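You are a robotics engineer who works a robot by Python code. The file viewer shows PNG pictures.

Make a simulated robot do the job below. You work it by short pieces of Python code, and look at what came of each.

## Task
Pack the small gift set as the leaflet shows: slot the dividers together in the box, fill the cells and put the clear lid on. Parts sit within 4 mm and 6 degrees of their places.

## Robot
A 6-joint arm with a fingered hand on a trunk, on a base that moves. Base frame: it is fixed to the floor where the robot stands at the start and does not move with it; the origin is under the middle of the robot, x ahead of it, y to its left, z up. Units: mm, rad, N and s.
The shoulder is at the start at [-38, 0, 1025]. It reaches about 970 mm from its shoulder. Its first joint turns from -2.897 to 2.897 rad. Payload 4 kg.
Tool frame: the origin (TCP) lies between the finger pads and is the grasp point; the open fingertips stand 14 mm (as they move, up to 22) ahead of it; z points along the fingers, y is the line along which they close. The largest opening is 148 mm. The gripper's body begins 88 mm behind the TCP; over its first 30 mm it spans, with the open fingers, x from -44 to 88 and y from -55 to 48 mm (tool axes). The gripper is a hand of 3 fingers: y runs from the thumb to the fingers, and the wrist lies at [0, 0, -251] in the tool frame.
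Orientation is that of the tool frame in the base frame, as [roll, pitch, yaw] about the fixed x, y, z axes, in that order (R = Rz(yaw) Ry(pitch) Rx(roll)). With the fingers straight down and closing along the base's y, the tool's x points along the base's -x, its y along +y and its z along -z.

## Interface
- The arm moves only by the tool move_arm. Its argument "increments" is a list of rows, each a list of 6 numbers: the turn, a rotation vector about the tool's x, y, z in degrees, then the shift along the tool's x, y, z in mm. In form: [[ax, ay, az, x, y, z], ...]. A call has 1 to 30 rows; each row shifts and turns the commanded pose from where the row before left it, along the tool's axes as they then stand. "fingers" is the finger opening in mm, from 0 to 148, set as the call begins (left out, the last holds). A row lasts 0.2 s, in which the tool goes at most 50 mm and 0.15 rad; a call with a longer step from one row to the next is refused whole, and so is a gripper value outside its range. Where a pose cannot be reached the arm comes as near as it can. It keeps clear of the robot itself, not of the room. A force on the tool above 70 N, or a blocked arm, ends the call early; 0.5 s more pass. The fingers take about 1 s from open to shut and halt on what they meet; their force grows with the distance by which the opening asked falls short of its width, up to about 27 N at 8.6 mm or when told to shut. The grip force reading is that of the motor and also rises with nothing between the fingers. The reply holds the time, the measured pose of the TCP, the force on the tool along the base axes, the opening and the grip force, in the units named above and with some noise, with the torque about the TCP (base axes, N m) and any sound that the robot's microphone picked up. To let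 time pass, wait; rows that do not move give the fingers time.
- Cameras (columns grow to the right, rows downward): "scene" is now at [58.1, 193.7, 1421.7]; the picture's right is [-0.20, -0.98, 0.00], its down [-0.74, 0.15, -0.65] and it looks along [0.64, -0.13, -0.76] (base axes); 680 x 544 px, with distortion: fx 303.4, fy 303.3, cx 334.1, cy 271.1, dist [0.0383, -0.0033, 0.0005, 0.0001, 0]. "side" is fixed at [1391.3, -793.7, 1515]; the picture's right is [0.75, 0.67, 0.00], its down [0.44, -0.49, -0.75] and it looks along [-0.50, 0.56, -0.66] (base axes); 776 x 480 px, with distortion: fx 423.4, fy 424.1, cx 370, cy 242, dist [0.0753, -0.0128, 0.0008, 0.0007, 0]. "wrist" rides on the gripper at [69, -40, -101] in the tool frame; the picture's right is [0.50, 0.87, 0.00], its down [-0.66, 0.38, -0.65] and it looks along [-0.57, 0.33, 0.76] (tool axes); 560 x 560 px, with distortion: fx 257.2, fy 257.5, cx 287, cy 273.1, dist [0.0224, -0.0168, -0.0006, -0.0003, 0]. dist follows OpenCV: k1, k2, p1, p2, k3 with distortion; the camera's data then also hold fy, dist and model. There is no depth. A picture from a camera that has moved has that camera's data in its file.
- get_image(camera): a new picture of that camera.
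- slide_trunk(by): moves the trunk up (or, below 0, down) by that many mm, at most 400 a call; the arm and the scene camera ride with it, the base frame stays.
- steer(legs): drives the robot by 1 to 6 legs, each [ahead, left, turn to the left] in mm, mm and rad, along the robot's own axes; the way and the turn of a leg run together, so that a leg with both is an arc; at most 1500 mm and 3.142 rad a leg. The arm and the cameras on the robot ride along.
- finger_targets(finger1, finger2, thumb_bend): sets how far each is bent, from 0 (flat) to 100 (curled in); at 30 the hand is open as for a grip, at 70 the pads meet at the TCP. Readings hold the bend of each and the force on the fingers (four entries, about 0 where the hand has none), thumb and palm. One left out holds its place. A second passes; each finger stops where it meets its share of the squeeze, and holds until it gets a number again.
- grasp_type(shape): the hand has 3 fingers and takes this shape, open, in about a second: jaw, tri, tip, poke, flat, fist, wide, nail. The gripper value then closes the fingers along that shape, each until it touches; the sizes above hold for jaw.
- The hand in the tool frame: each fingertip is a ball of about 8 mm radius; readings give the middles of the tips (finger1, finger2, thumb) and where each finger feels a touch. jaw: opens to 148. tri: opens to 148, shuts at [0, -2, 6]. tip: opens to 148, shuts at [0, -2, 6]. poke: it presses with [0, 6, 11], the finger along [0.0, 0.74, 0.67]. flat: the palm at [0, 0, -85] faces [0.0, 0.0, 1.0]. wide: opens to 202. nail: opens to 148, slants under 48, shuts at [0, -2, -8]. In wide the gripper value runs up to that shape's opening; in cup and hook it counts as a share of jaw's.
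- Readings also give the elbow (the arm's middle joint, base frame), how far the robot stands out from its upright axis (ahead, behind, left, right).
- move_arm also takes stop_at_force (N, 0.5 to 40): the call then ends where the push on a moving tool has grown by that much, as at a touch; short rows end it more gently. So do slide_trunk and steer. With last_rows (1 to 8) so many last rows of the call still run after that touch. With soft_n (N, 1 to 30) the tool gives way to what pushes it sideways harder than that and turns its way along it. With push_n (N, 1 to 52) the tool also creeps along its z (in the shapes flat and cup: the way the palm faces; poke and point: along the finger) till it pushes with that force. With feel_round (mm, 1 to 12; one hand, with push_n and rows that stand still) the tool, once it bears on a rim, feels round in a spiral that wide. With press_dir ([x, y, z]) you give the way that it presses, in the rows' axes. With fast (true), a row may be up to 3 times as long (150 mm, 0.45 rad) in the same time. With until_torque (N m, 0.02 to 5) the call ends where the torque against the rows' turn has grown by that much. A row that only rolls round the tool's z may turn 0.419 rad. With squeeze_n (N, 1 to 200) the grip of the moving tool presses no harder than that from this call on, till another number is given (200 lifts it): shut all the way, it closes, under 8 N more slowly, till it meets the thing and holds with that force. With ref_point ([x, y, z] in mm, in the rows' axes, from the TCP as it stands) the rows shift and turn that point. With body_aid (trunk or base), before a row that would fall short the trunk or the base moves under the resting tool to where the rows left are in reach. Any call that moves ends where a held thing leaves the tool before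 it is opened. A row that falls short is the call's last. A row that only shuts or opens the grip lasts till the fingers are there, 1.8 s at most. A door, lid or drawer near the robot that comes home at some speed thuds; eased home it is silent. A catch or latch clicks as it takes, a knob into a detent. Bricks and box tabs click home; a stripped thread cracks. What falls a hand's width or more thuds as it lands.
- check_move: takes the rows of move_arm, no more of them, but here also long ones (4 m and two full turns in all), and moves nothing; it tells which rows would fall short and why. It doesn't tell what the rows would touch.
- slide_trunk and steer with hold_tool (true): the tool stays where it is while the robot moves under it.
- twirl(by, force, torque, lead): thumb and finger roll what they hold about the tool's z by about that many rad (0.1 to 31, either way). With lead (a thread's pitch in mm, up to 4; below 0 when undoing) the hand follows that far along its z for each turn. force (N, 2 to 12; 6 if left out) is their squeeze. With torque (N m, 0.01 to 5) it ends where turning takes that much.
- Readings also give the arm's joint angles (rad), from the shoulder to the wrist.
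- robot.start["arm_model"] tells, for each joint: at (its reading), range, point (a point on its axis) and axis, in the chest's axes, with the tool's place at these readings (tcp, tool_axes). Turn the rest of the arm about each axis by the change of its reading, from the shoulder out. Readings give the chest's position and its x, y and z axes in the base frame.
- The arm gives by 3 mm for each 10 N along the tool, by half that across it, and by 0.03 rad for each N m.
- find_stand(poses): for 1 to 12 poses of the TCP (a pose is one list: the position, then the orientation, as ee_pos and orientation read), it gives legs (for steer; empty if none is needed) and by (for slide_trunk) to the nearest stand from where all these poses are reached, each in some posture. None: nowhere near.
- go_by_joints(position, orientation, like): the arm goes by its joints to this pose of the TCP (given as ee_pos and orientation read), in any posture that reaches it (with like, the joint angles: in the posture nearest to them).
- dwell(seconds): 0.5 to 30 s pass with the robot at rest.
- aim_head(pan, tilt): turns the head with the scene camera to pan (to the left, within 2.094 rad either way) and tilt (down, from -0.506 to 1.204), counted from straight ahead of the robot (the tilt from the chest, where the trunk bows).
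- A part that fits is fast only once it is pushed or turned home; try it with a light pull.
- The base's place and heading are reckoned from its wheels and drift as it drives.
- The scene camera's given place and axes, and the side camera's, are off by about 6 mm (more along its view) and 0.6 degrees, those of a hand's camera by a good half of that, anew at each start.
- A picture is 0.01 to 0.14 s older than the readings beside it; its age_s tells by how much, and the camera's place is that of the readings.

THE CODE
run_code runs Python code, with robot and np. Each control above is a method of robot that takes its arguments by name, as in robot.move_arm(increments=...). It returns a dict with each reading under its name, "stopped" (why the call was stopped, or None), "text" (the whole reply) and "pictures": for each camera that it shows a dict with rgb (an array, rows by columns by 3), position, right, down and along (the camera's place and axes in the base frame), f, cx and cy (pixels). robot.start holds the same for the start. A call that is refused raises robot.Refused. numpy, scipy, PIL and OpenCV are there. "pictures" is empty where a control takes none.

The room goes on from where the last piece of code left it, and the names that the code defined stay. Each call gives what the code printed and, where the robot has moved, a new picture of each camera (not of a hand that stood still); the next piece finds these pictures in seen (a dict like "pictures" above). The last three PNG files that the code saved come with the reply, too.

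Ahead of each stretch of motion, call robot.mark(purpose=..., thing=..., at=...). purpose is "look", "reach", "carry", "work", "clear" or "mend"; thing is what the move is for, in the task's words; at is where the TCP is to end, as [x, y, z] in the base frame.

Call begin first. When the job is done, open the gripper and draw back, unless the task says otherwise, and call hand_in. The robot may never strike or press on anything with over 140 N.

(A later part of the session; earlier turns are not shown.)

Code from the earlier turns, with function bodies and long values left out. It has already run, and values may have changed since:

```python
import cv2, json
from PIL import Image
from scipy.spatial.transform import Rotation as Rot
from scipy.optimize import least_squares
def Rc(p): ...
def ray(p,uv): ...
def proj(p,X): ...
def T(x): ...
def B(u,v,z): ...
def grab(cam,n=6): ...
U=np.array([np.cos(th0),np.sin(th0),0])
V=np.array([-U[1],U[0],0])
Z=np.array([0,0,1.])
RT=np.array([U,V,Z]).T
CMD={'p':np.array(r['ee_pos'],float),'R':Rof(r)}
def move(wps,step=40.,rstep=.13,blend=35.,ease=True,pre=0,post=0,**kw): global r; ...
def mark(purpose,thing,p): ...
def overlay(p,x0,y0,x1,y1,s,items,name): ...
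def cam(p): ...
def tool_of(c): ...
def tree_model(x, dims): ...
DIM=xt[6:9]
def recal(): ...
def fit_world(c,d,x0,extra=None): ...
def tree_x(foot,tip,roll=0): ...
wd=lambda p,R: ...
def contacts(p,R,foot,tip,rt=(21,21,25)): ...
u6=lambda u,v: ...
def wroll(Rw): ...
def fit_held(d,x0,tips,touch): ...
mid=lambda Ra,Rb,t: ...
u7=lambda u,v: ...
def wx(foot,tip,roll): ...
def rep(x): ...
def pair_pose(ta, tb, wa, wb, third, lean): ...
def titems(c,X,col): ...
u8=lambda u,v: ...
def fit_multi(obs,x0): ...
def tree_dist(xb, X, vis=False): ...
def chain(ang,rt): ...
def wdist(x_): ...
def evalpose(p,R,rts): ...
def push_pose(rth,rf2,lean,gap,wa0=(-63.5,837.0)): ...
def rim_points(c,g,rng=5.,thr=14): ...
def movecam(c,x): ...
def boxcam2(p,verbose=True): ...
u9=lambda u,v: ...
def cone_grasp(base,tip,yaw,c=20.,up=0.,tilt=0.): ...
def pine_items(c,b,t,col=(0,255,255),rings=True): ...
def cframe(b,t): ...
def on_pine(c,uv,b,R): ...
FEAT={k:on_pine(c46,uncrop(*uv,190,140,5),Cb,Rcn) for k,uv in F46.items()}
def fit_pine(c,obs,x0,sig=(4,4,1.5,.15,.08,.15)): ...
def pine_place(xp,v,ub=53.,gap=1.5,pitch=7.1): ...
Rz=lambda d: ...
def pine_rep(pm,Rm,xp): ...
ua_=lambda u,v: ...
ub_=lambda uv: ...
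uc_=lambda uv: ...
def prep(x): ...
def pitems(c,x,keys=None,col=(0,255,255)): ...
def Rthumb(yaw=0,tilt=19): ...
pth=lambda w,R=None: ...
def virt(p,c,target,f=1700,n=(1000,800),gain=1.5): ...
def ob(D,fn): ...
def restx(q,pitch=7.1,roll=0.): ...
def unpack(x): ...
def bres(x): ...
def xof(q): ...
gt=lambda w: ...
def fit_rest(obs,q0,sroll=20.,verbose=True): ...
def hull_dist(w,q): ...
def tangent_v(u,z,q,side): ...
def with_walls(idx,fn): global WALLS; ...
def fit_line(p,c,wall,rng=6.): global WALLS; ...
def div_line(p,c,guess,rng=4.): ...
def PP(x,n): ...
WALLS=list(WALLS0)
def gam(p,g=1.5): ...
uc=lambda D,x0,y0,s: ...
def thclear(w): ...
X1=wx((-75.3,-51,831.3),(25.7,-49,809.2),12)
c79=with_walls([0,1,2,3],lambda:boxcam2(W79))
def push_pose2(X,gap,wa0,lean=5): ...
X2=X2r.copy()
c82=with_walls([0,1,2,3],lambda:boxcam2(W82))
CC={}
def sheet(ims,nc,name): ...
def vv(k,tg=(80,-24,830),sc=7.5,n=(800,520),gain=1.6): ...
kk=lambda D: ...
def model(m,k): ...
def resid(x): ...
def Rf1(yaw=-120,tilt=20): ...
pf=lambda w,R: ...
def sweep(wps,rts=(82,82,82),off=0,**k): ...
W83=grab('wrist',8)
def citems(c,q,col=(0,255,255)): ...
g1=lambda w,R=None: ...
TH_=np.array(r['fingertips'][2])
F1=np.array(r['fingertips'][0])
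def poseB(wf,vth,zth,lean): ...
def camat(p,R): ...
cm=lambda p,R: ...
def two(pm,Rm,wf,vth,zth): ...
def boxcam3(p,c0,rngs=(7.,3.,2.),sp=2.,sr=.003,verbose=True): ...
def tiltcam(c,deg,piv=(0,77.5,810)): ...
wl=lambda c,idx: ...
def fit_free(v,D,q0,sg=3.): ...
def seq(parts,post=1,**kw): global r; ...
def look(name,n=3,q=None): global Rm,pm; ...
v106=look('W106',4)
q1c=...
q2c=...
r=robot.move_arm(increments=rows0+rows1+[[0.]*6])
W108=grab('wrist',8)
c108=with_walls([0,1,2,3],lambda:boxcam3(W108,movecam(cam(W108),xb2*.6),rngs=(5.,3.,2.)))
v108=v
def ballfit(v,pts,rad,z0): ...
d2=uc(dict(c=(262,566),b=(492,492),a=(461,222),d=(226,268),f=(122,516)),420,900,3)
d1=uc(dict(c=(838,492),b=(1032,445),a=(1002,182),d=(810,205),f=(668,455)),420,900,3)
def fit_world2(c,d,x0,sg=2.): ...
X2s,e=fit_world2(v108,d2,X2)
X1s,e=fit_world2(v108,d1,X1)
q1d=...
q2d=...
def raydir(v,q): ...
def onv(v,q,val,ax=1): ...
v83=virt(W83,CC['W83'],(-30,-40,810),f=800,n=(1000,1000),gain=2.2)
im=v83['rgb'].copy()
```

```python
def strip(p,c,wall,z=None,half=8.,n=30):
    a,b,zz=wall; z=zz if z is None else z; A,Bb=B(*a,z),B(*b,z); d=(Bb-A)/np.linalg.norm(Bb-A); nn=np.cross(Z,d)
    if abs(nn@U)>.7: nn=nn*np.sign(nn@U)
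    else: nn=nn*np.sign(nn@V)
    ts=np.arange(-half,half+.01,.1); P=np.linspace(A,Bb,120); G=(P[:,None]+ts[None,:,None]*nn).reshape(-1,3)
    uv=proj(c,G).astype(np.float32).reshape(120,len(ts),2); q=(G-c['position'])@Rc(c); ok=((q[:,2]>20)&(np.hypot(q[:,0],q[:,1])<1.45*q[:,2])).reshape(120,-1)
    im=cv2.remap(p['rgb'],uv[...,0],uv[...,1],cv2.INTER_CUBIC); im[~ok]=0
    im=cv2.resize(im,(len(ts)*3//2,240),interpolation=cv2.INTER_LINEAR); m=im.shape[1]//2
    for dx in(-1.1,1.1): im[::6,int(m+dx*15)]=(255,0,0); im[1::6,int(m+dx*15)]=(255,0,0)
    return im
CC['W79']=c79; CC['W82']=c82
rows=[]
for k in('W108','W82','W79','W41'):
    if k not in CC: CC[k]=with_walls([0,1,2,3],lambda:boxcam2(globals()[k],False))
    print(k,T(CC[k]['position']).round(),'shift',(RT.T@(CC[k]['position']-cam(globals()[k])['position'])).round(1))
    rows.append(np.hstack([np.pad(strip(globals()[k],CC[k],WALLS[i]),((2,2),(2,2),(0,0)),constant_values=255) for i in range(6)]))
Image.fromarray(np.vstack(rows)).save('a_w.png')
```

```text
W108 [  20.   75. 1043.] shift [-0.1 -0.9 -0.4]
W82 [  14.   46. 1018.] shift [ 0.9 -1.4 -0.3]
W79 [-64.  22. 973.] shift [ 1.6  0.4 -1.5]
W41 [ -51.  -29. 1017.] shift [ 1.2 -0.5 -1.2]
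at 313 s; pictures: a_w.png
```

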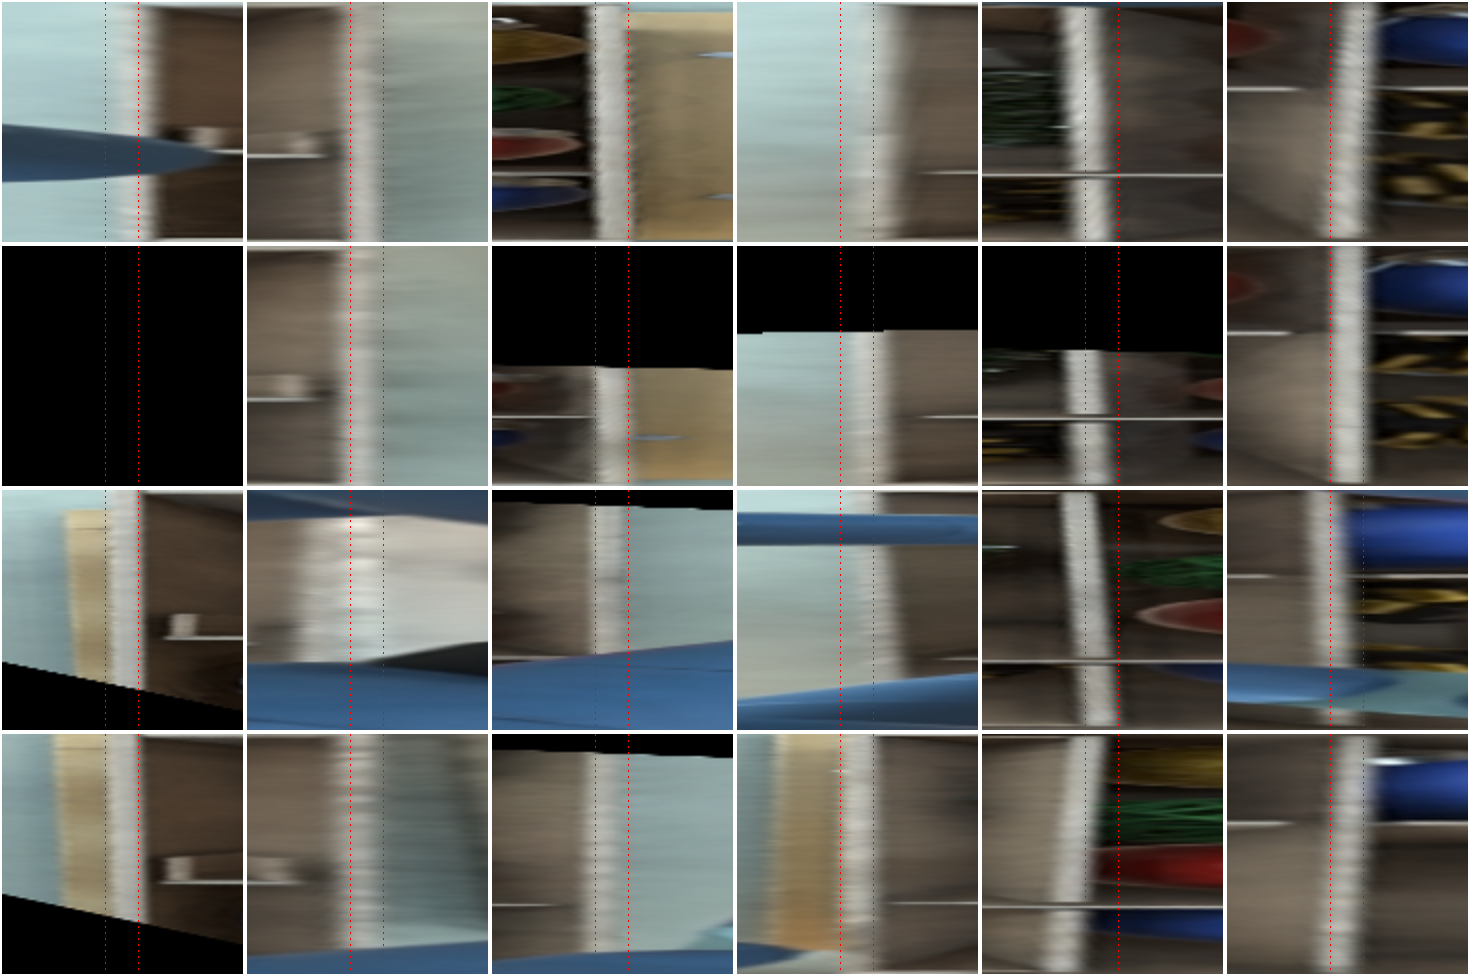

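```python
def boxedges(bp):
    cx,cy,yw,L,W,z=bp; Rr=np.array([[np.cos(yw),-np.sin(yw)],[np.sin(yw),np.cos(yw)]]); P=lambda a,b:np.array([cx,cy])+Rr@np.array([a*L/2,b*W/2])
    return [(P(-1,-1),P(-1,1),Rr@[-1,0]),(P(1,-1),P(1,1),Rr@[1,0]),(P(-1,1),P(1,1),Rr@[0,1]),(P(-1,-1),P(1,-1),Rr@[0,-1])]
def inner_points(p,c,bp,rng=3.):
    g=(p['rgb'].astype(np.float32)/255)**2.2; out=[]; ts=np.arange(-rng-2,rng+2.01,.1)
    for wi,(a,b,n) in enumerate(boxedges(bp)):
        N=RT@np.r_[n,0]
        for X_ in np.linspace(B(*a,bp[5]),B(*b,bp[5]),50)[2:-2]:
            q=(X_-c['position'])@Rc(c)
            if q[2]<20 or np.hypot(q[0],q[1])>1.3*q[2]: continue
            uv=proj(c,X_+ts[:,None]*N).astype(np.float32)
            if uv.min()<2 or uv.max()>557: continue
            ppm=np.linalg.norm(uv[-1]-uv[0])/(ts[-1]-ts[0])
            col=cv2.remap(g,uv[None,:,0],uv[None,:,1],cv2.INTER_CUBIC)[0]; y=col.mean(1); d=y[8:]-y[:-8]; d[:12]=0; d[-12:]=0; i=np.argmax(d)+4
            lo,hi=col[i-14],col[min(i+11,len(y)-1)]
            if hi.mean()<1.7*lo.mean() or hi.mean()<.08 or hi[2]>1.2*hi[0] or lo[2]>1.25*lo[0]+.01 or hi[0]>1.5*hi[2]: continue
            w=np.maximum(d-.5*d.max(),0)*(np.abs(np.arange(len(d))+4-i)<12); t0=(ts[4:-4]*w).sum()/w.sum()
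            out.append((wi,raydir(c,proj(c,X_+t0*N)[0])))
    return out
def edge_res(o,D,wi,bp):
    o=T(o); D=D@RT; H=o+D*((bp[5]-o[2])/D[:,2])[:,None]; E=boxedges(bp); return np.array([(h[:2]-E[w][0])@E[w][2] for h,w in zip(H,wi)])
bp0=np.array([4.05,.9,np.radians(-.15),214.5,146.5,855.])
KS=['W39','W40','W41','W42','W43','W44','W50','W56','W76','W78','W79','W80','W82','W83','W86','W108']
DATA={}
for k in KS:
    p=globals()[k]; c0=cam(p); c1=CC[k] if k in CC else with_walls([0,1,2,3],lambda:boxcam2(p,False))
    pts=inner_points(p,c1,bp0); Rb=Rc(c0)@Rc(c1).T
    DATA[k]=(c0['position'],np.array([Rb@q[1] for q in pts]),np.array([q[0] for q in pts])); print(k,np.bincount(DATA[k][2],minlength=4),end='; ')
def gres(x):
    bp=x[:6]; o=[]
    for i,k in enumerate(KS):
        y=x[12+6*i:][:6]; o0,D,wi=DATA[k]; b=bp.copy()
        if k=='W108': b[:3]+=x[6:9]
        o+=[edge_res(o0+y[:3],D@Rot.from_rotvec(y[3:]).as_matrix().T,wi,b)/.35,y[:3]/1.2*3,y[3:]/.004*3]
    return np.concatenate(o+[x[6:8]/1.*3,[x[8]/.004*3],x[9:12]])
s=least_squares(gres,np.r_[bp0,np.zeros(6+6*len(KS))],loss='soft_l1',x_scale=np.r_[1,1,.005,1,1,1,1,1,.005,1,1,1,np.tile([1,1,1,.005,.005,.005],len(KS))],max_nfev=25)
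print(); print('box',s.x[:2].round(2),np.degrees(s.x[2]).round(2),s.x[3:6].round(2),'after tilt',s.x[6:8].round(2),np.degrees(s.x[8]).round(2),'rms',np.sqrt(np.mean(s.fun**2)))
for i,k in enumerate(KS): y=s.x[12+6*i:][:6]; print(k,(RT.T@y[:3]).round(1),np.degrees(RT.T@y[3:]).round(2))
BP=s.x[:6].copy(); GX=s.x.copy()
```

```text
W39 [25 33 39 21]; W40 [34 38 22 27]; W41 [34 43 40 44]; W42 [39 42 42 27]; W43 [29 29 25 29]; W44 [31 12 19 29]; W50 [33 46 38 37]; W56 [ 0 26 24 28]; W76 [37 24 46  0]; W78 [36 23 46  0]; W79 [36 26 30 30]; W80 [29 12 18 28]; W82 [ 0 46 21 28]; W83 [24  0  0 42]; W86 [13  0  0 41]; W108 [38 46 46 46]; 
box [3.44 1.15] -0.16 [215.74 147.71 854.86] after tilt [ 0.08 -0.06] -0.11 rms 0.7053017084569971
W39 [-1.   1.1  0.1] [-0.12  0.17  0.03]
W40 [-0.3  0.  -0.6] [0.   0.18 0.06]
W41 [-0.2  0.  -0.6] [-0.01  0.21  0.05]
W42 [ 0.6 -0.  -1.4] [-0.    0.09  0.  ]
W43 [ 0.9 -0.3  0. ] [0.04 0.13 0.02]
W44 [-1.3  0.8 -0.5] [ 0.04  0.11 -0.  ]
W50 [-0.7  0.9  0.5] [ 0.01 -0.1  -0.11]
W56 [ 0.2 -0.4 -0. ] [-0.12  0.01  0.08]
W76 [-0.1  0.4  0.4] [ 0.02  0.08 -0.09]
W78 [ 0.3 -0.   0.1] [-0.06  0.03 -0.11]
W79 [-0.3 -0.4 -0.6] [ 0.11  0.25 -0.18]
W80 [ 0.4  0.  -0.3] [-0.03  0.13  0.  ]
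W82 [ 0.5 -1.   0.4] [-0.07 -0.03 -0.03]
W83 [-0.3 -1.   0.6] [ 0.08 -0.08  0.02]
W86 [-0.1 -0.3  0.3] [0.02 0.   0.05]
W108 [-0.1  0.1  0.5] [0.06 0.04 0.09]
at 313 s; pictures: none, as the robot has not moved
```

```python
BPn=BP.copy(); BPn[:3]+=GX[6:9]
def boxcam4(p,bp=None,c0=None,verbose=True,sp=1.2,sr=.004):
    bp=BPn if bp is None else bp; c0=cam(p) if c0 is None else c0; x=np.zeros(6)
    for rng in(4.,2.5):
        c1=movecam(c0,x); pts=inner_points(p,c1,bp,rng); Rb=Rc(c0)@Rc(c1).T; D=np.array([Rb@q[1] for q in pts]); wi=np.array([q[0] for q in pts])
        f=lambda y:edge_res(c0['position']+y[:3],D@Rot.from_rotvec(y[3:]).as_matrix().T,wi,bp)
        x=least_squares(lambda y:np.r_[f(y)/.35,y[:3]/sp*3,y[3:]/sr*3],x,loss='soft_l1',x_scale=[1,1,1,.005,.005,.005]).x
    if verbose: e=f(x); print('cam shift',(RT.T@x[:3]).round(1),'rot',np.degrees(RT.T@x[3:]).round(2),{int(k):(int((wi==k).sum()),round(float(np.median(e[wi==k])),2)) for k in set(wi)})
    return movecam(c0,x)
def recam(v,cold,cnew):
    Q=Rc(cnew)@Rc(cold).T; w=dict(v); w['position']=cnew['position']
    for k in('right','down','along'): w[k]=Q@v[k]
    return w
c108n=boxcam4(W108); u108=recam(v108,c108,c108n); div_line(W108,c108n,(20,21.5),4.)
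print('junction',onv(u108,(722,1115),-72.4).round(1),onv(u108,(722,1115),-104.5,0).round(1))
def ballfit(v,pts,rad,z0,x0):
    D=np.array([raydir(v,q) for q in pts]); s=least_squares(lambda x:np.linalg.norm(np.cross(D,B(x[0],x[1],z0)-v['position']),axis=1)-x[2],[x0,48,rad]); return s.x.round(1)
print('blue',ballfit(u108,[(245,153),(112,285),(387,305),(150,190),(345,200),(350,385)],24,826.5,80))
print('red',ballfit(u108,[(245,455),(113,590),(383,585),(150,495),(345,495),(345,680)],24,826.5,25))
print('green',ballfit(u108,[(118,845),(375,830),(260,972),(155,755),(340,750),(335,935),(160,935)],23,826,-23))
print('gold',ballfit(u108,[(245,990),(108,1140),(368,1115),(150,1030),(335,1025),(325,1225)],24,826.5,-78))
def fit_tree(obs,x0):
    def f(x):
        P,R=tree_model(x,DIM); return np.concatenate([(proj(c,P[k])[0]-uv)/sg for c,d,sg in obs for k,uv in d.items()]+[[(x[2]-827.5)/2,(P['tip'][2]-805.5)/1.5]])
    s=least_squares(f,x0,loss='soft_l1'); print(round(np.sqrt(np.mean(s.fun**2)),2),end=' '); rep(s.x); return s.x
cb=lambda k:movecam(cam(globals()[k]),GX[12+6*KS.index(k):][:6])
d1a=uc(dict(b=(100,255),c=(642,493),e=(362,90),f=(834,330),a=(178,665)),0,55,9); d1b=uc(dict(b=(17,207),c=(233,302),e=(124,141),f=(322,238),a=(44,368),d=(249,462)),0,20,4)
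X1t=fit_tree([(u108,d1,2.),(cb('W76'),d1a,.6),(cb('W78'),d1b,.6)],X1); fit_tree([(u108,d1,2.)],X1); X2t=fit_tree([(u108,d2,2.)],X2)
for z in (819,817.5):
    L,Rr=raydir(u108,(636,368)),raydir(u108,(807,345)); m=(L+Rr)/2; m/=np.linalg.norm(m); P=u108['position']+m*(z-u108['position'][2])/m[2]; print(z,'cone2 axis',T(P).round(1))
def fit_z(obs,q0,z0=820.5):
    def f(q):
        b,R=restx(q[:4],7.1+q[4],q[5]); return np.concatenate([((proj(c,b+np.array([FEAT[k] for k in D])@R.T)-np.array(list(D.values()),float))/sg).ravel() for c,D,sg in obs]+[[(q[2]-z0)/.7,q[4]/1.5]])
    q=least_squares(f,np.array(q0,float),loss='soft_l1').x; b,R=restx(q[:4],7.1+q[4],q[5]); print('base',T(b).round(1),'mid',T(b+R[:,0]*28).round(1),'yaw',q[3].round(1),'roll',q[5].round(1)); return q
O1=(u108,dict(H=(499,269),I=(543,290),G=(564,262),F=(524,237),C=(532,208),J=(520,327),K=(562,353),L=(543,389),b=(586,382),a=(574,418)),1.5)
O2=(u108,dict(H=(670,312),I=(703,322),G=(729,289),F=(700,273),E=(742,258),J=(677,363),K=(722,377),L=(703,414),b=(758,399),a=(738,438),f=(780,364)),1.5)
q1e=fit_z([O1],q1d); q2e=fit_z([O2],q2d)
c106n=boxcam4(W106); u106=recam(v106,CC['W106'],c106n); div_line(W106,c106n,(20,21.5),4.)
fit_z([(u106,dict(H=(612,333),I=(678,340),G=(704,278),F=(646,266),C=(668,216),E=(722,235),J=(650,408),K=(727,425),L=(711,493),b=(800,453),a=(782,522),f=(820,394),c=(843,491)),3.)],q2d)
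```

```text
cam shift [-0.1  0.1  0.5] rot [0.06 0.04 0.09] {0: (38, -0.04), 1: (46, 0.0), 2: (46, -0.0), 3: (46, -0.02)}
divider n 39 u -93.0 100.0 front 19.5 mid 20.3 slot 20.6 back 21.0 deg 0.41
junction [-104.6  -72.4  801.2] [-104.5  -72.3  801.4]
blue [78.1 49.  24.1]
red [24.4 48.8 24.6]
green [-23.9  48.6  24.1]
gold [-79.   50.1  24.9]
2.19 foot [-75.45 -51.26 826.98] tip [ 26.15 -49.62 807.77] mid [-24.65 -50.44 817.38] yaw 0.9 roll 11.9
1.71 foot [-72.57 -47.27 832.99] tip [ 27.12 -51.36 805.78] mid [-22.72 -49.31 819.38] yaw -2.3 roll 11.8
1.61 foot [-72.58  -5.85 831.83] tip [ 27.5   -2.69 805.96] mid [-22.54  -4.27 818.89] yaw 1.8 roll 12.0
819 cone2 axis [ 78.5 -53.8 819. ]
817.5 cone2 axis [ 78.9 -54.7 817.5]
base [ 53.6  -6.8 820.6] mid [ 81.4  -6.2 817.7] yaw 1.4 roll -2.2
base [ 52.8 -54.  820.6] mid [ 80.7 -54.4 818.1] yaw -0.7 roll -44.0
cam shift [ 0.1 -0.   0.1] rot [0.   0.06 0.09] {0: (1, 0.01), 1: (8, -0.01), 3: (41, -0.03)}
divider n 36 u -78.0 100.0 front 19.6 mid 20.5 slot 20.8 back 21.3 deg 0.47
base [ 52.5 -53.5 820.3] mid [ 80.4 -53.4 818. ] yaw 0.1 roll -41.8
at 313 s; pictures: none, as the robot has not moved
```

```python
WALLS=[((-105.5,-73.2),(-104.9,76.6),855),((112.2,-74.2),(112.8,75.6),855),((-104.9,76.6),(112.8,75.6),855),((-105.5,-73.2),(112.2,-74.2),855),((-103,19.5),(110,21.1),853.3),((51.3,73),(50.1,-72),853.3)]
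RA=Rf1(-112,20); pm,Rm=tool_of(c108n); off2=CMD['p']-pm; print(RT.T@off2)
for z in (858,845,834): print(z,evalpose(pf((62,-64.2,z),RA),RA,(82,82,82)))
pA=pf((63,-62,860),RA)+off2
wps=[(pA+Z*16,RA),(pA,RA)]
sweep(wps,off=off2,step=25,blend=12)
mark('mend','right pine cone',pA)
move(wps,step=25,blend=12,post=1)
W109=grab('wrist',4); c109=boxcam4(W109); CC['W109']=c109; pm,Rm=tool_of(c109); print([T(pm+Rm@t).round(1) for t in (F1,TH_)])
Q=fit_line(W109,c109,WALLS[5],4.); print(np.round(Q[::3,:2],1).tolist())
v=virt(W109,c109,(78,-45,830),f=9*np.linalg.norm(B(78,-45,830)-c109['position']),n=(1100,750),gain=1.7); v109=v
overlay(v,0,0,1100,750,1,citems(v,q1e)+citems(v,q2e)+wl(v,(3,5)),'a_w.png')
```

```text
[-0.19 -1.18  1.28]
858 {'f1': [0.6, 53.0, 79.0, 76.5, 849.4], 'f2': [115.8, 146.0, 184.5, 186.4, 891.4], 'th': [36.7, 56.0, 84.1, 81.8, 891.4]}
845 {'f1': [0.1, 43.9, 71.7, 69.8, 836.4], 'f2': [107.9, 140.4, 175.4, 182.0, 878.4], 'th': [23.8, 43.6, 75.2, 73.3, 878.4]}
834 {'f1': [0.1, 37.7, 66.7, 65.5, 825.4], 'f2': [99.3, 136.4, 168.1, 178.9, 867.4], 'th': [13.0, 33.4, 68.5, 67.1, 867.4]}
[ 14. -10. 945.] {'f1': (73.6, 926.4), 'f2': (76.8, 930.4), 'th': (77.7, 930.0)}
[ 12. -31. 937.] {'f1': (60.8, 913.6), 'f2': (79.5, 926.2), 'th': (72.5, 925.3)}
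[  9. -53. 930.] {'f1': (52.9, 900.7), 'f2': (87.0, 921.8), 'th': (74.3, 920.7)}
[  7. -74. 923.] {'f1': (39.3, 888.0), 'f2': (98.2, 917.3), 'th': (69.3, 916.4)}
[  5. -95. 916.] {'f1': (25.7, 875.4), 'f2': (112.0, 912.6), 'th': (57.9, 912.1)}
[   3. -109.  903.] {'f1': (8.3, 859.3), 'f2': (118.2, 901.4), 'th': (46.5, 901.4)}
[   3. -109.  895.] {'f1': (3.4, 851.4), 'f2': (114.8, 893.4), 'th': (38.5, 893.4)}
t 315.3 tcp [   1.68 -108.98  892.9 ] err [-1.76  0.41 -1.94] rot err [-0.07, 0.53, -0.2] F [ 0.53 -1.01  0.2 ] M [0.02, -0.01, 0.0] w 147.3 grip 0.1 [0.0, 0.0, 0.1, 0.0, 0.0, 0.0] tips [[70.5, 41.0, 5.5], [-70.6, 39.4, 6.3], [0.0, -81.9, 5.8]] j [-0.059, 0.241, 0.0, 1.95, -0.283, 1.054, 0.485] stopped None
   > joints allow a turn about the tool's z of: [2.443, -3.491]
cam shift [-0.1  0.3 -0. ] rot [ 0.03  0.01 -0.02] {0: (4, -0.03), 3: (35, 0.01)}
[array([ 60.9, -62.2, 859. ]), array([-73.6, -77.2, 902.3])]
[[49.6, -28.2], [49.5, -38.3], [49.3, -48.4], [49.2, -58.5]]
at 315 s; pictures: scene, wrist, side, a_w.png
```

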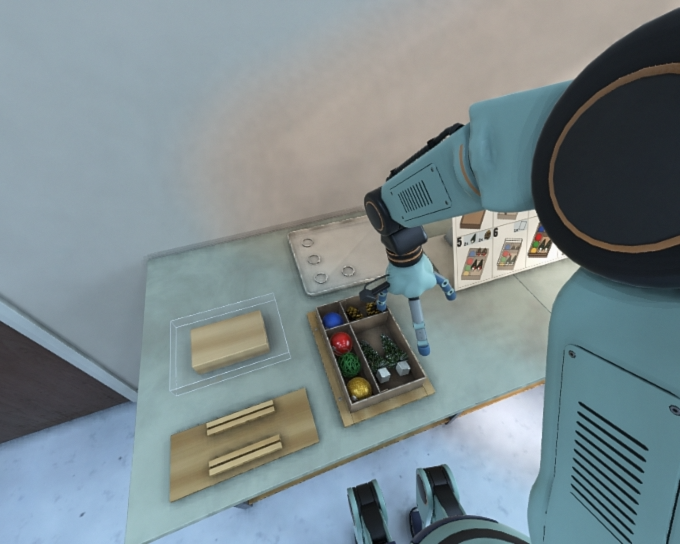

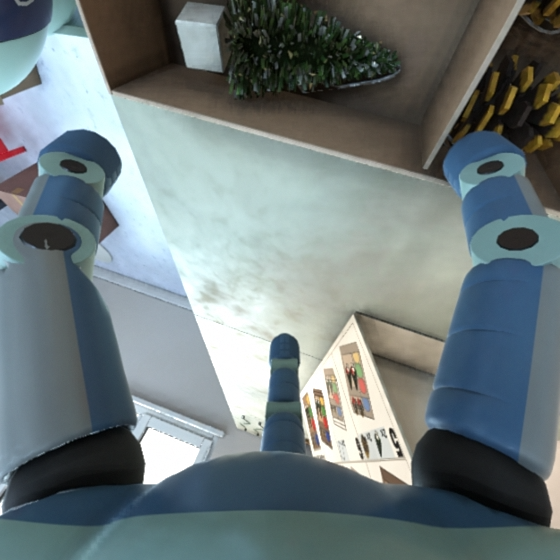

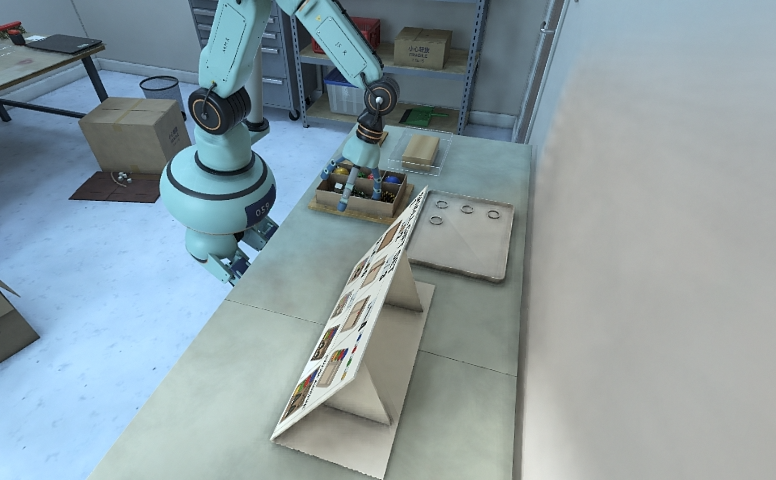

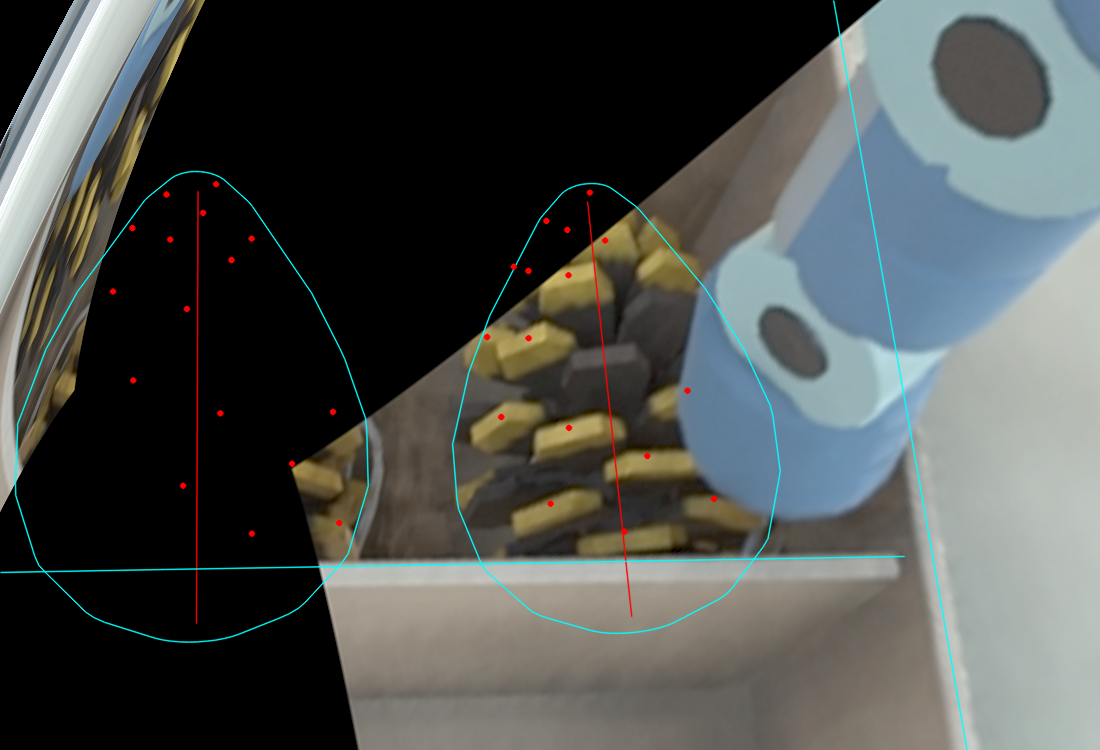

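```python
import inspect
W110=grab('wrist',8); c110=boxcam4(W110); pm,Rm=tool_of(c110)
print('f1',T(pm+Rm@F1).round(1),'cmd f1',T(CMD['p']+CMD['R']@F1).round(1))
v110=virt(W110,c110,(75,-45,825),f=1300)
overlay(v110,0,0,1000,800,1,citems(v110,q2e),'a.png')
Image.fromarray(W110['rgb']).resize((1000,1000),Image.BICUBIC).save('b.png')
print({k:r[k] for k in r if k not in('pictures','text')}.keys())
print(r['text'])
```

```text
cam shift [-0.1  0.3 -0. ] rot [ 0.03  0.01 -0.02] {0: (4, -0.03), 3: (35, 0.01)}
f1 [ 60.9 -62.2 859. ] cmd f1 [ 62.8 -63.2 861.3]
dict_keys(['stopped', 't', 'ee_pos', 'orientation', 'ft_force', 'ft_torque', 'width', 'finger_force', 'shape', 'bend', 'finger forces', 'fingertips', 'joint angles', 'elbow', "joints allow a turn about the tool's z of", 'trunk travel left (down, up)', 'robot x, y, heading', 'stands out', 'chest position', 'chest axes', 'head pan, tilt', 'stops so far'])
t: 315.3
ee_pos: [758.4, -157.7, 892.9]
orientation: [-2.953, 0.305, 1.644]
ft_force: [0.9, -0.7, 0.2]
ft_torque: [0.02, 0.0, 0.0]
width: 147.3
finger_force: 0.1
shape: wide
bend: [30.0, 30.0, 30.0]
finger forces: [0.0, 0.0, 0.1, 0.0, 0.0, 0.0]
fingertips: [[70.5, 41.0, 5.5], [-70.6, 39.4, 6.3], [0.0, -81.9, 5.8]]
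joint angles: [-0.059, 0.241, 0.0, 1.95, -0.283, 1.054, 0.485]
elbow: [553.5, -173.0, 1353.3]
joints allow a turn about the tool's z of: [2.443, -3.491]
trunk travel left (down, up): [-178.0, 139.0]
robot x, y, heading: [406.5, -225.5, 0.295]
stands out: [474.0, 312.0, 348.0, 260.0]
chest position: [343.7, -245.2, 1032.2]
chest axes: [[0.94, 0.2854, -0.1867], [-0.2905, 0.9569, 0.0], [0.1787, 0.0543, 0.9824]]
head pan, tilt: [-0.202, 0.86]
stops so far: 1
at 315 s; pictures: a.png, b.png
```

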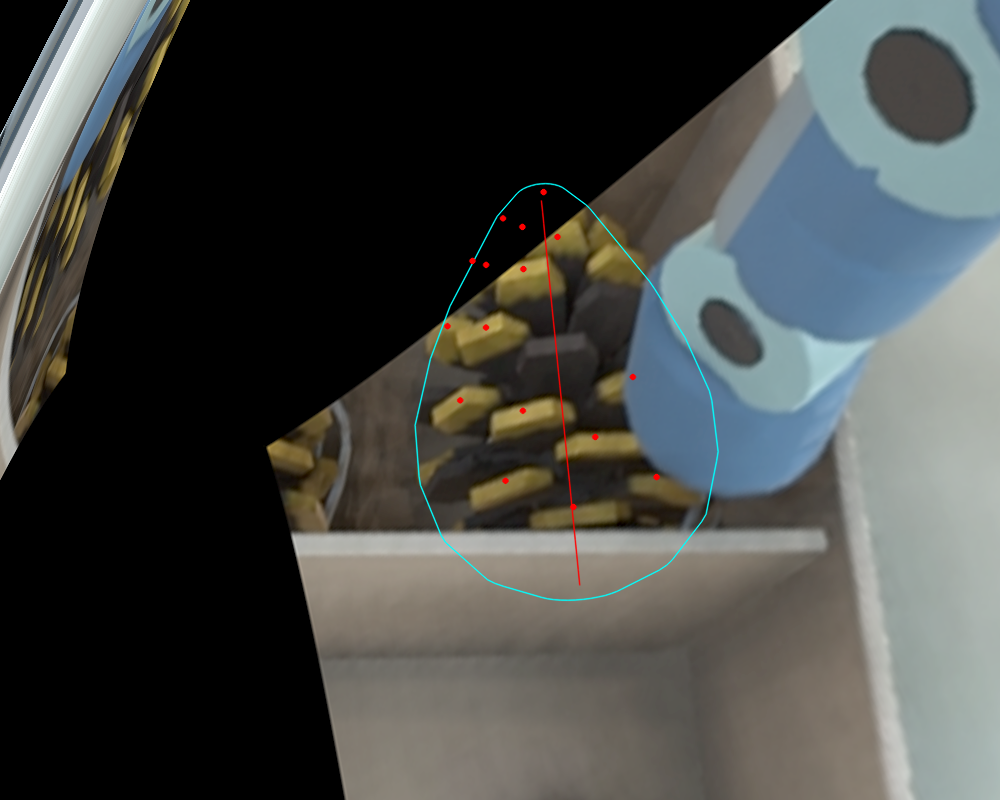

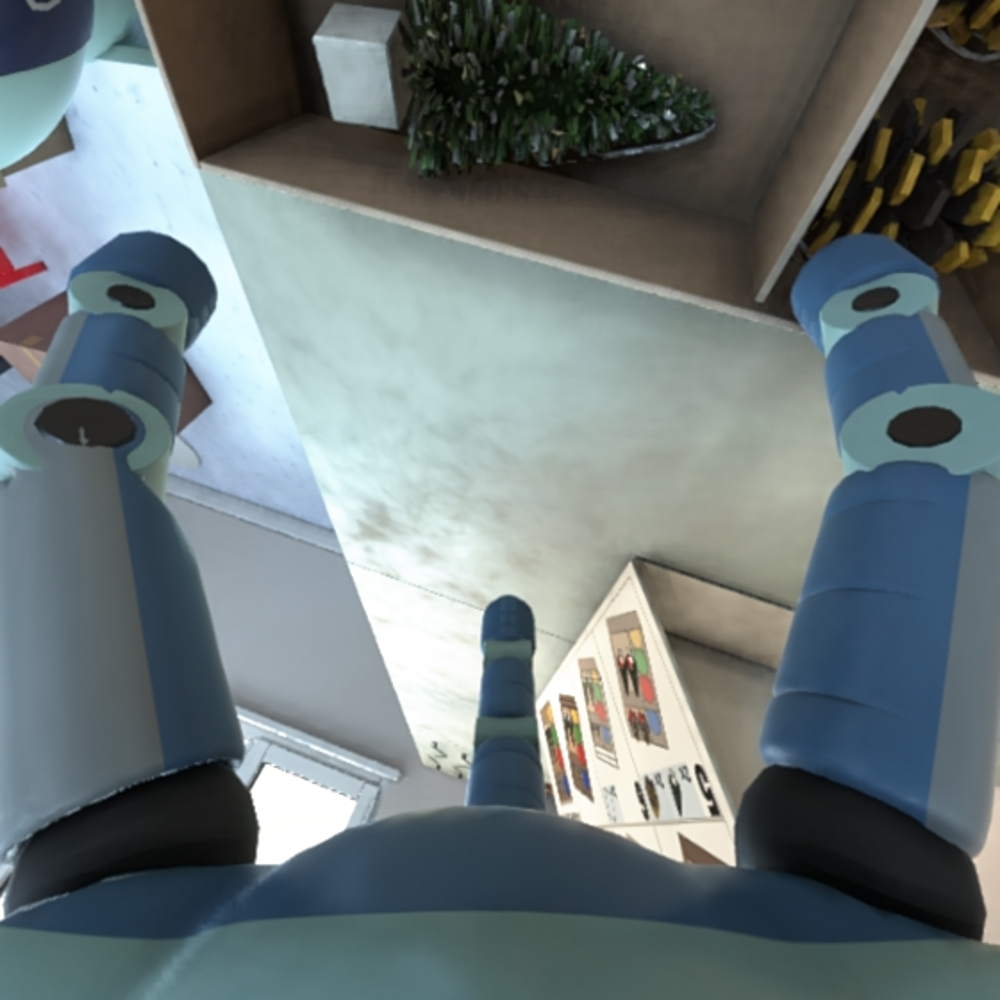

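```python
w0=T(pm+Rm@F1); P0=CMD['p'].copy()
rel=lambda w: P0+RT@(np.array(w,float)-w0)
mark('mend','pine cone',rel((62,-64.0,835)))
seq([([(rel((62,-63.6,846)),CMD['R'])],3.5,.1,3),([(rel((62,-64.0,835)),CMD['R'])],1.0,.1,3)],post=1,stop_at_force=2.5)
W111=grab('wrist',8); c111=boxcam4(W111); pm,Rm=tool_of(c111)
print('f1',T(pm+Rm@F1).round(1),'cmd f1',T(CMD['p']+CMD['R']@F1).round(1))
v111=virt(W111,c111,(75,-45,825),f=1300)
overlay(v111,0,0,1000,800,1,citems(v111,q2e),'a.png')
```

```text
t 318.3 tcp [   2.97 -110.01  875.9 ] err [-1.56  1.18  5.02] rot err [0.11, 0.34, -0.22] F [-0.35 -0.28  1.4 ] M [0.05, -0.08, -0.04] w 147.2 grip 0.1 [1.2, 0.1, 0.0, 0.1, 0.0, 0.0] tips [[70.5, 41.0, 5.5], [-70.6, 39.4, 6.3], [0.0, -81.9, 5.8]] j [-0.054, 0.271, 0.0, 1.965, -0.288, 1.007, 0.496] stopped stopped in row 12: the force on the tool changed by as much as was asked; the commanded pose now lies on the row's line, as far along as the tool got
   > touch: [[78.1, 43.3, 12.4], -, -]
   > joints allow a turn about the tool's z of: [2.443, -3.491]
   > stopped in row 12: the force on the tool changed by as much as was asked; the commanded pose now lies on the row's line, as far along as the tool got
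cam shift [-0.2 -0.2  0.5] rot [-0.02  0.04  0.  ] {0: (2, -0.07), 3: (36, -0.01)}
f1 [ 61.8 -63.8 842.4] cmd f1 [ 62.3 -64.  842.1]
at 318 s; pictures: scene, wrist, side, a.png
```

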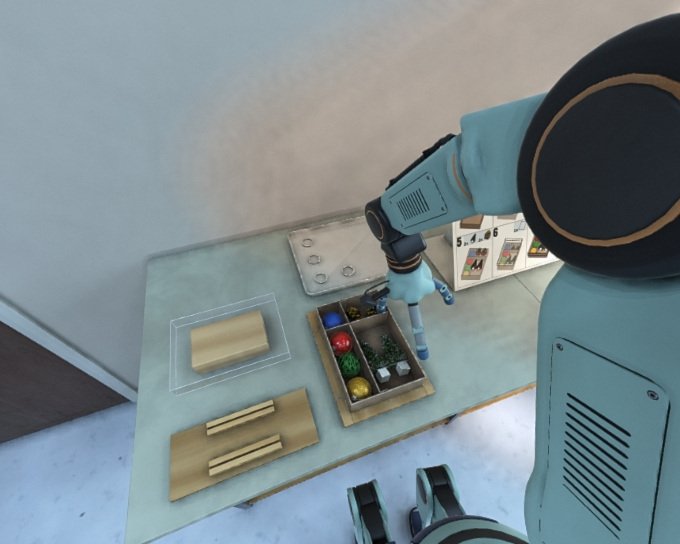

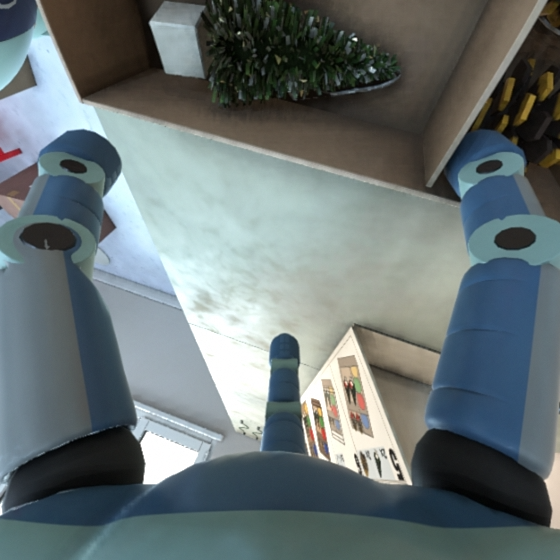

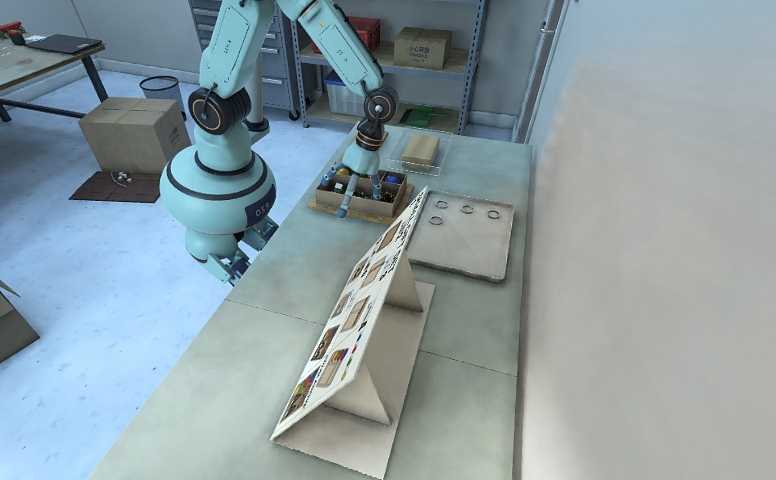

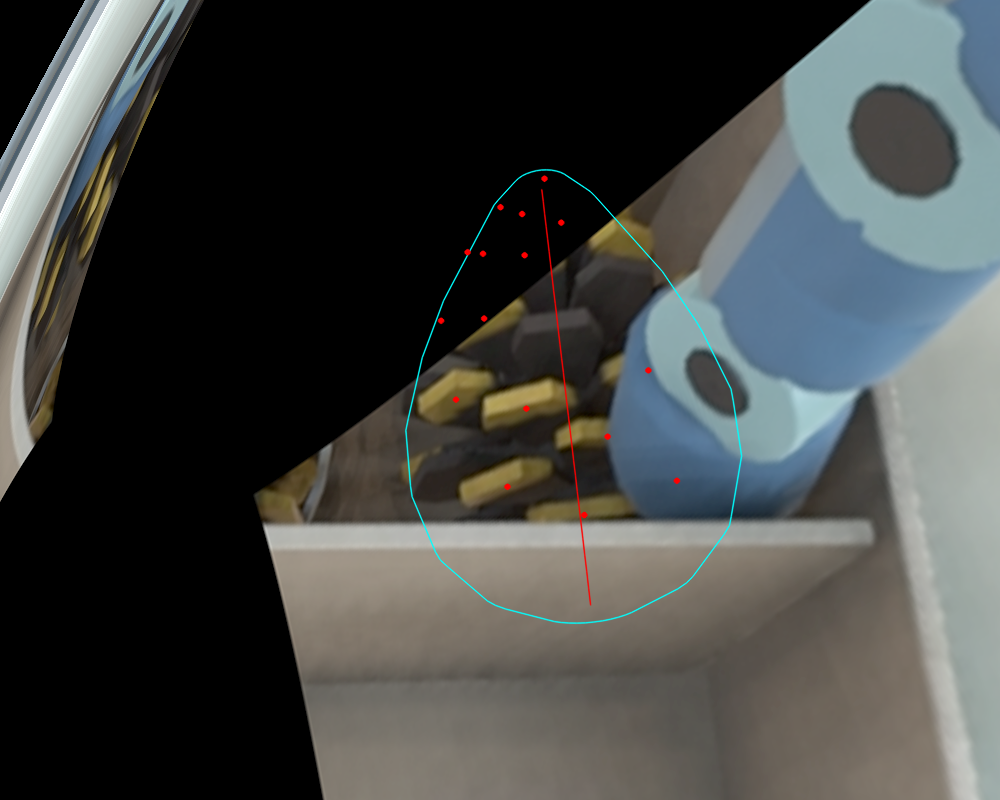

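```python
import linecache
w0=T(pm+Rm@F1); P0=CMD['p'].copy()
tgt=rel((61.3,-61.0,838.5))
mark('mend','right pine cone',tgt)
move([(tgt,CMD['R'])],step=.5,ease=False,stop_at_force=3.0)
def look2(name,q,n=6):
    global pm,Rm
    W=grab('wrist',n); globals()[name]=W; c=boxcam4(W); CC[name]=c; pm,Rm=tool_of(c)
    print('f1',T(pm+Rm@F1).round(1),'cmd f1',T(CMD['p']+CMD['R']@F1).round(1))
    tc=r.get('touch')
    if tc and tc[0] is not None and not isinstance(tc[0],str): print('touch dir',(RT.T@Rm@(np.array(tc[0])-np.array(r['fingertips'][0]))).round(1))
    v=virt(W,c,(75,-45,825),f=1300); overlay(v,0,0,1000,800,1,citems(v,q),'a.png'); return v
v112=look2('W112',q2e)
```

```text
t 320.1 tcp [   2.87 -108.32  876.9 ] err [ 0.36 -1.06  4.9 ] rot err [0.21, -0.43, 0.1] F [-1.3   0.05  1.3 ] M [0.07, -0.11, -0.01] w 147.4 grip 0.1 [1.3, 0.0, 0.1, 0.1, 0.0, 0.0] tips [[70.5, 41.0, 5.5], [-70.6, 39.4, 6.3], [0.0, -81.9, 5.8]] j [-0.054, 0.267, 0.0, 1.967, -0.284, 1.0, 0.494] stopped stopped in row 6: the force on the tool changed by as much as was asked; the commanded pose now lies on the row's line, as far along as the tool got
   > touch: [[77.8, 44.7, 12.3], -, -]
   > joints allow a turn about the tool's z of: [2.443, -3.491]
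   > stopped in row 6: the force on the tool changed by as much as was asked; the commanded pose now lies on the row's line, as far along as the tool got
cam shift [-0.4 -1.3  0.4] rot [-0.04  0.02  0.02] {0: (4, 0.01), 3: (36, -0.01)}
f1 [ 62.3 -62.5 842.7] cmd f1 [ 62.4 -62.  843.7]
touch dir [ 4.   3.7 -9.2]
at 320 s; pictures: scene, wrist, side, a.png
```

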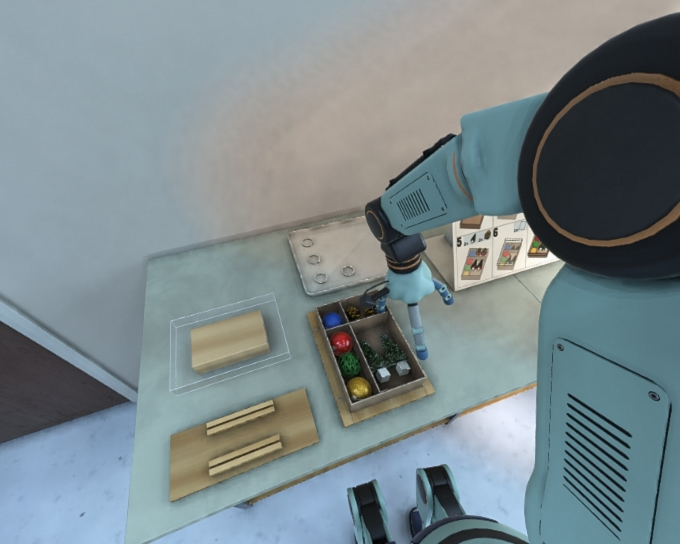

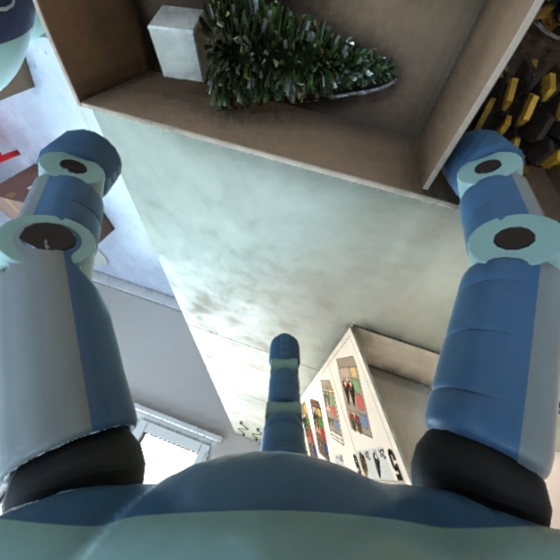

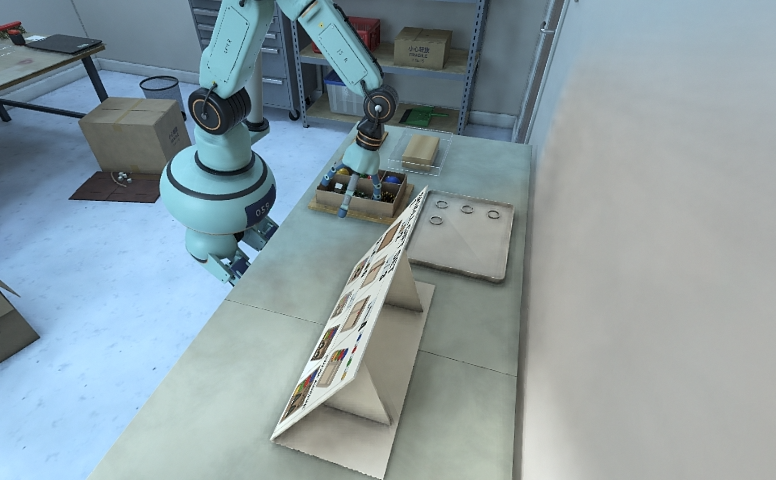

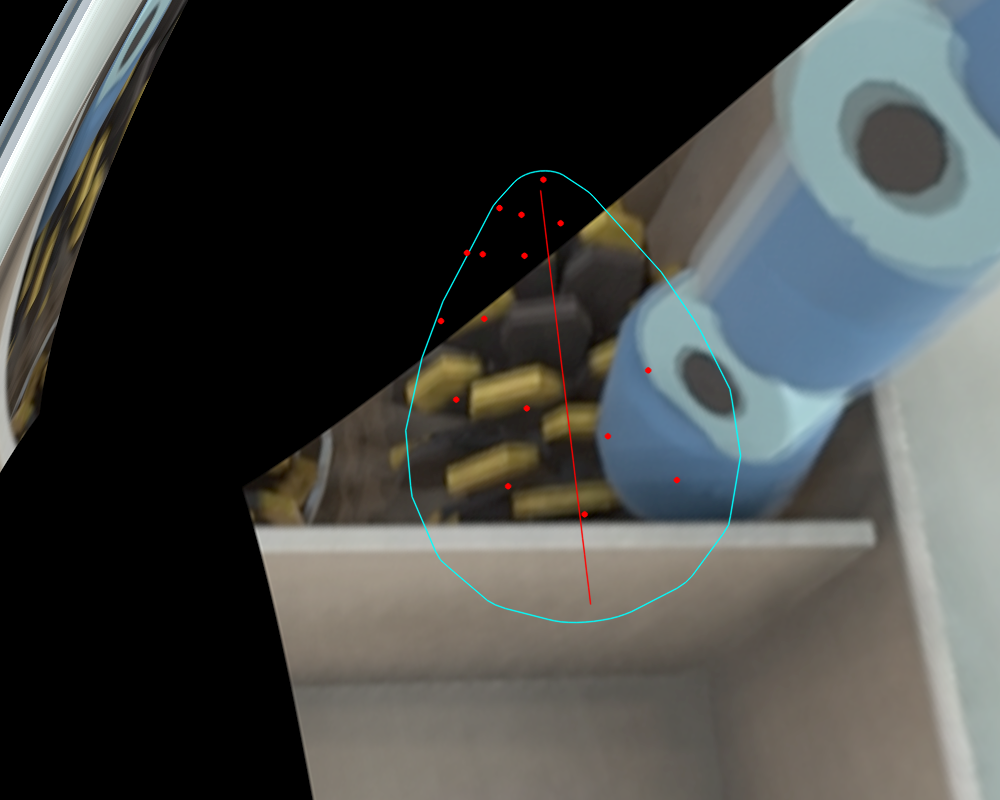

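```python
w0=T(pm+Rm@F1); P0=CMD['p'].copy()
tgt=P0+RT@np.array([-.8,3.2,-1.8])
mark('mend','right pine cone',tgt)
move([(tgt,CMD['R'])],step=.5,ease=False,post=2,stop_at_force=3.5)
v113=look2('W113',q2e)
```

```text
t 321.4 tcp [   3.43 -109.01  876.1 ] err [ 1.36 -3.9   1.  ] rot err [0.0, -0.0, 0.0] F [-0.45  0.21  2.2 ] M [0.12, -0.11, 0.01] w 147.5 grip 0.1 [2.4, 0.1, 0.1, 0.1, 0.0, 0.0] tips [[70.5, 41.0, 5.5], [-70.6, 39.4, 6.3], [0.0, -81.9, 5.8]] j [-0.054, 0.269, 0.0, 1.969, -0.284, 0.998, 0.494] stopped stopped in row 3: the force on the tool changed by as much as was asked; the commanded pose now lies on the row's line, as far along as the tool got
   > touch: [[77.7, 42.5, 12.4], -, -]
   > joints allow a turn about the tool's z of: [2.443, -3.491]
   > stopped in row 3: the force on the tool changed by as much as was asked; the commanded pose now lies on the row's line, as far along as the tool got
cam shift [ 0.1 -0.2 -0. ] rot [-0.01  0.01  0.05] {0: (4, 0.0), 3: (36, -0.0)}
f1 [ 62.  -62.6 842. ] cmd f1 [ 62.9 -62.7 842.9]
touch dir [ 1.9  4.5 -8.8]
at 321 s; pictures: scene, wrist, side, a.png
```

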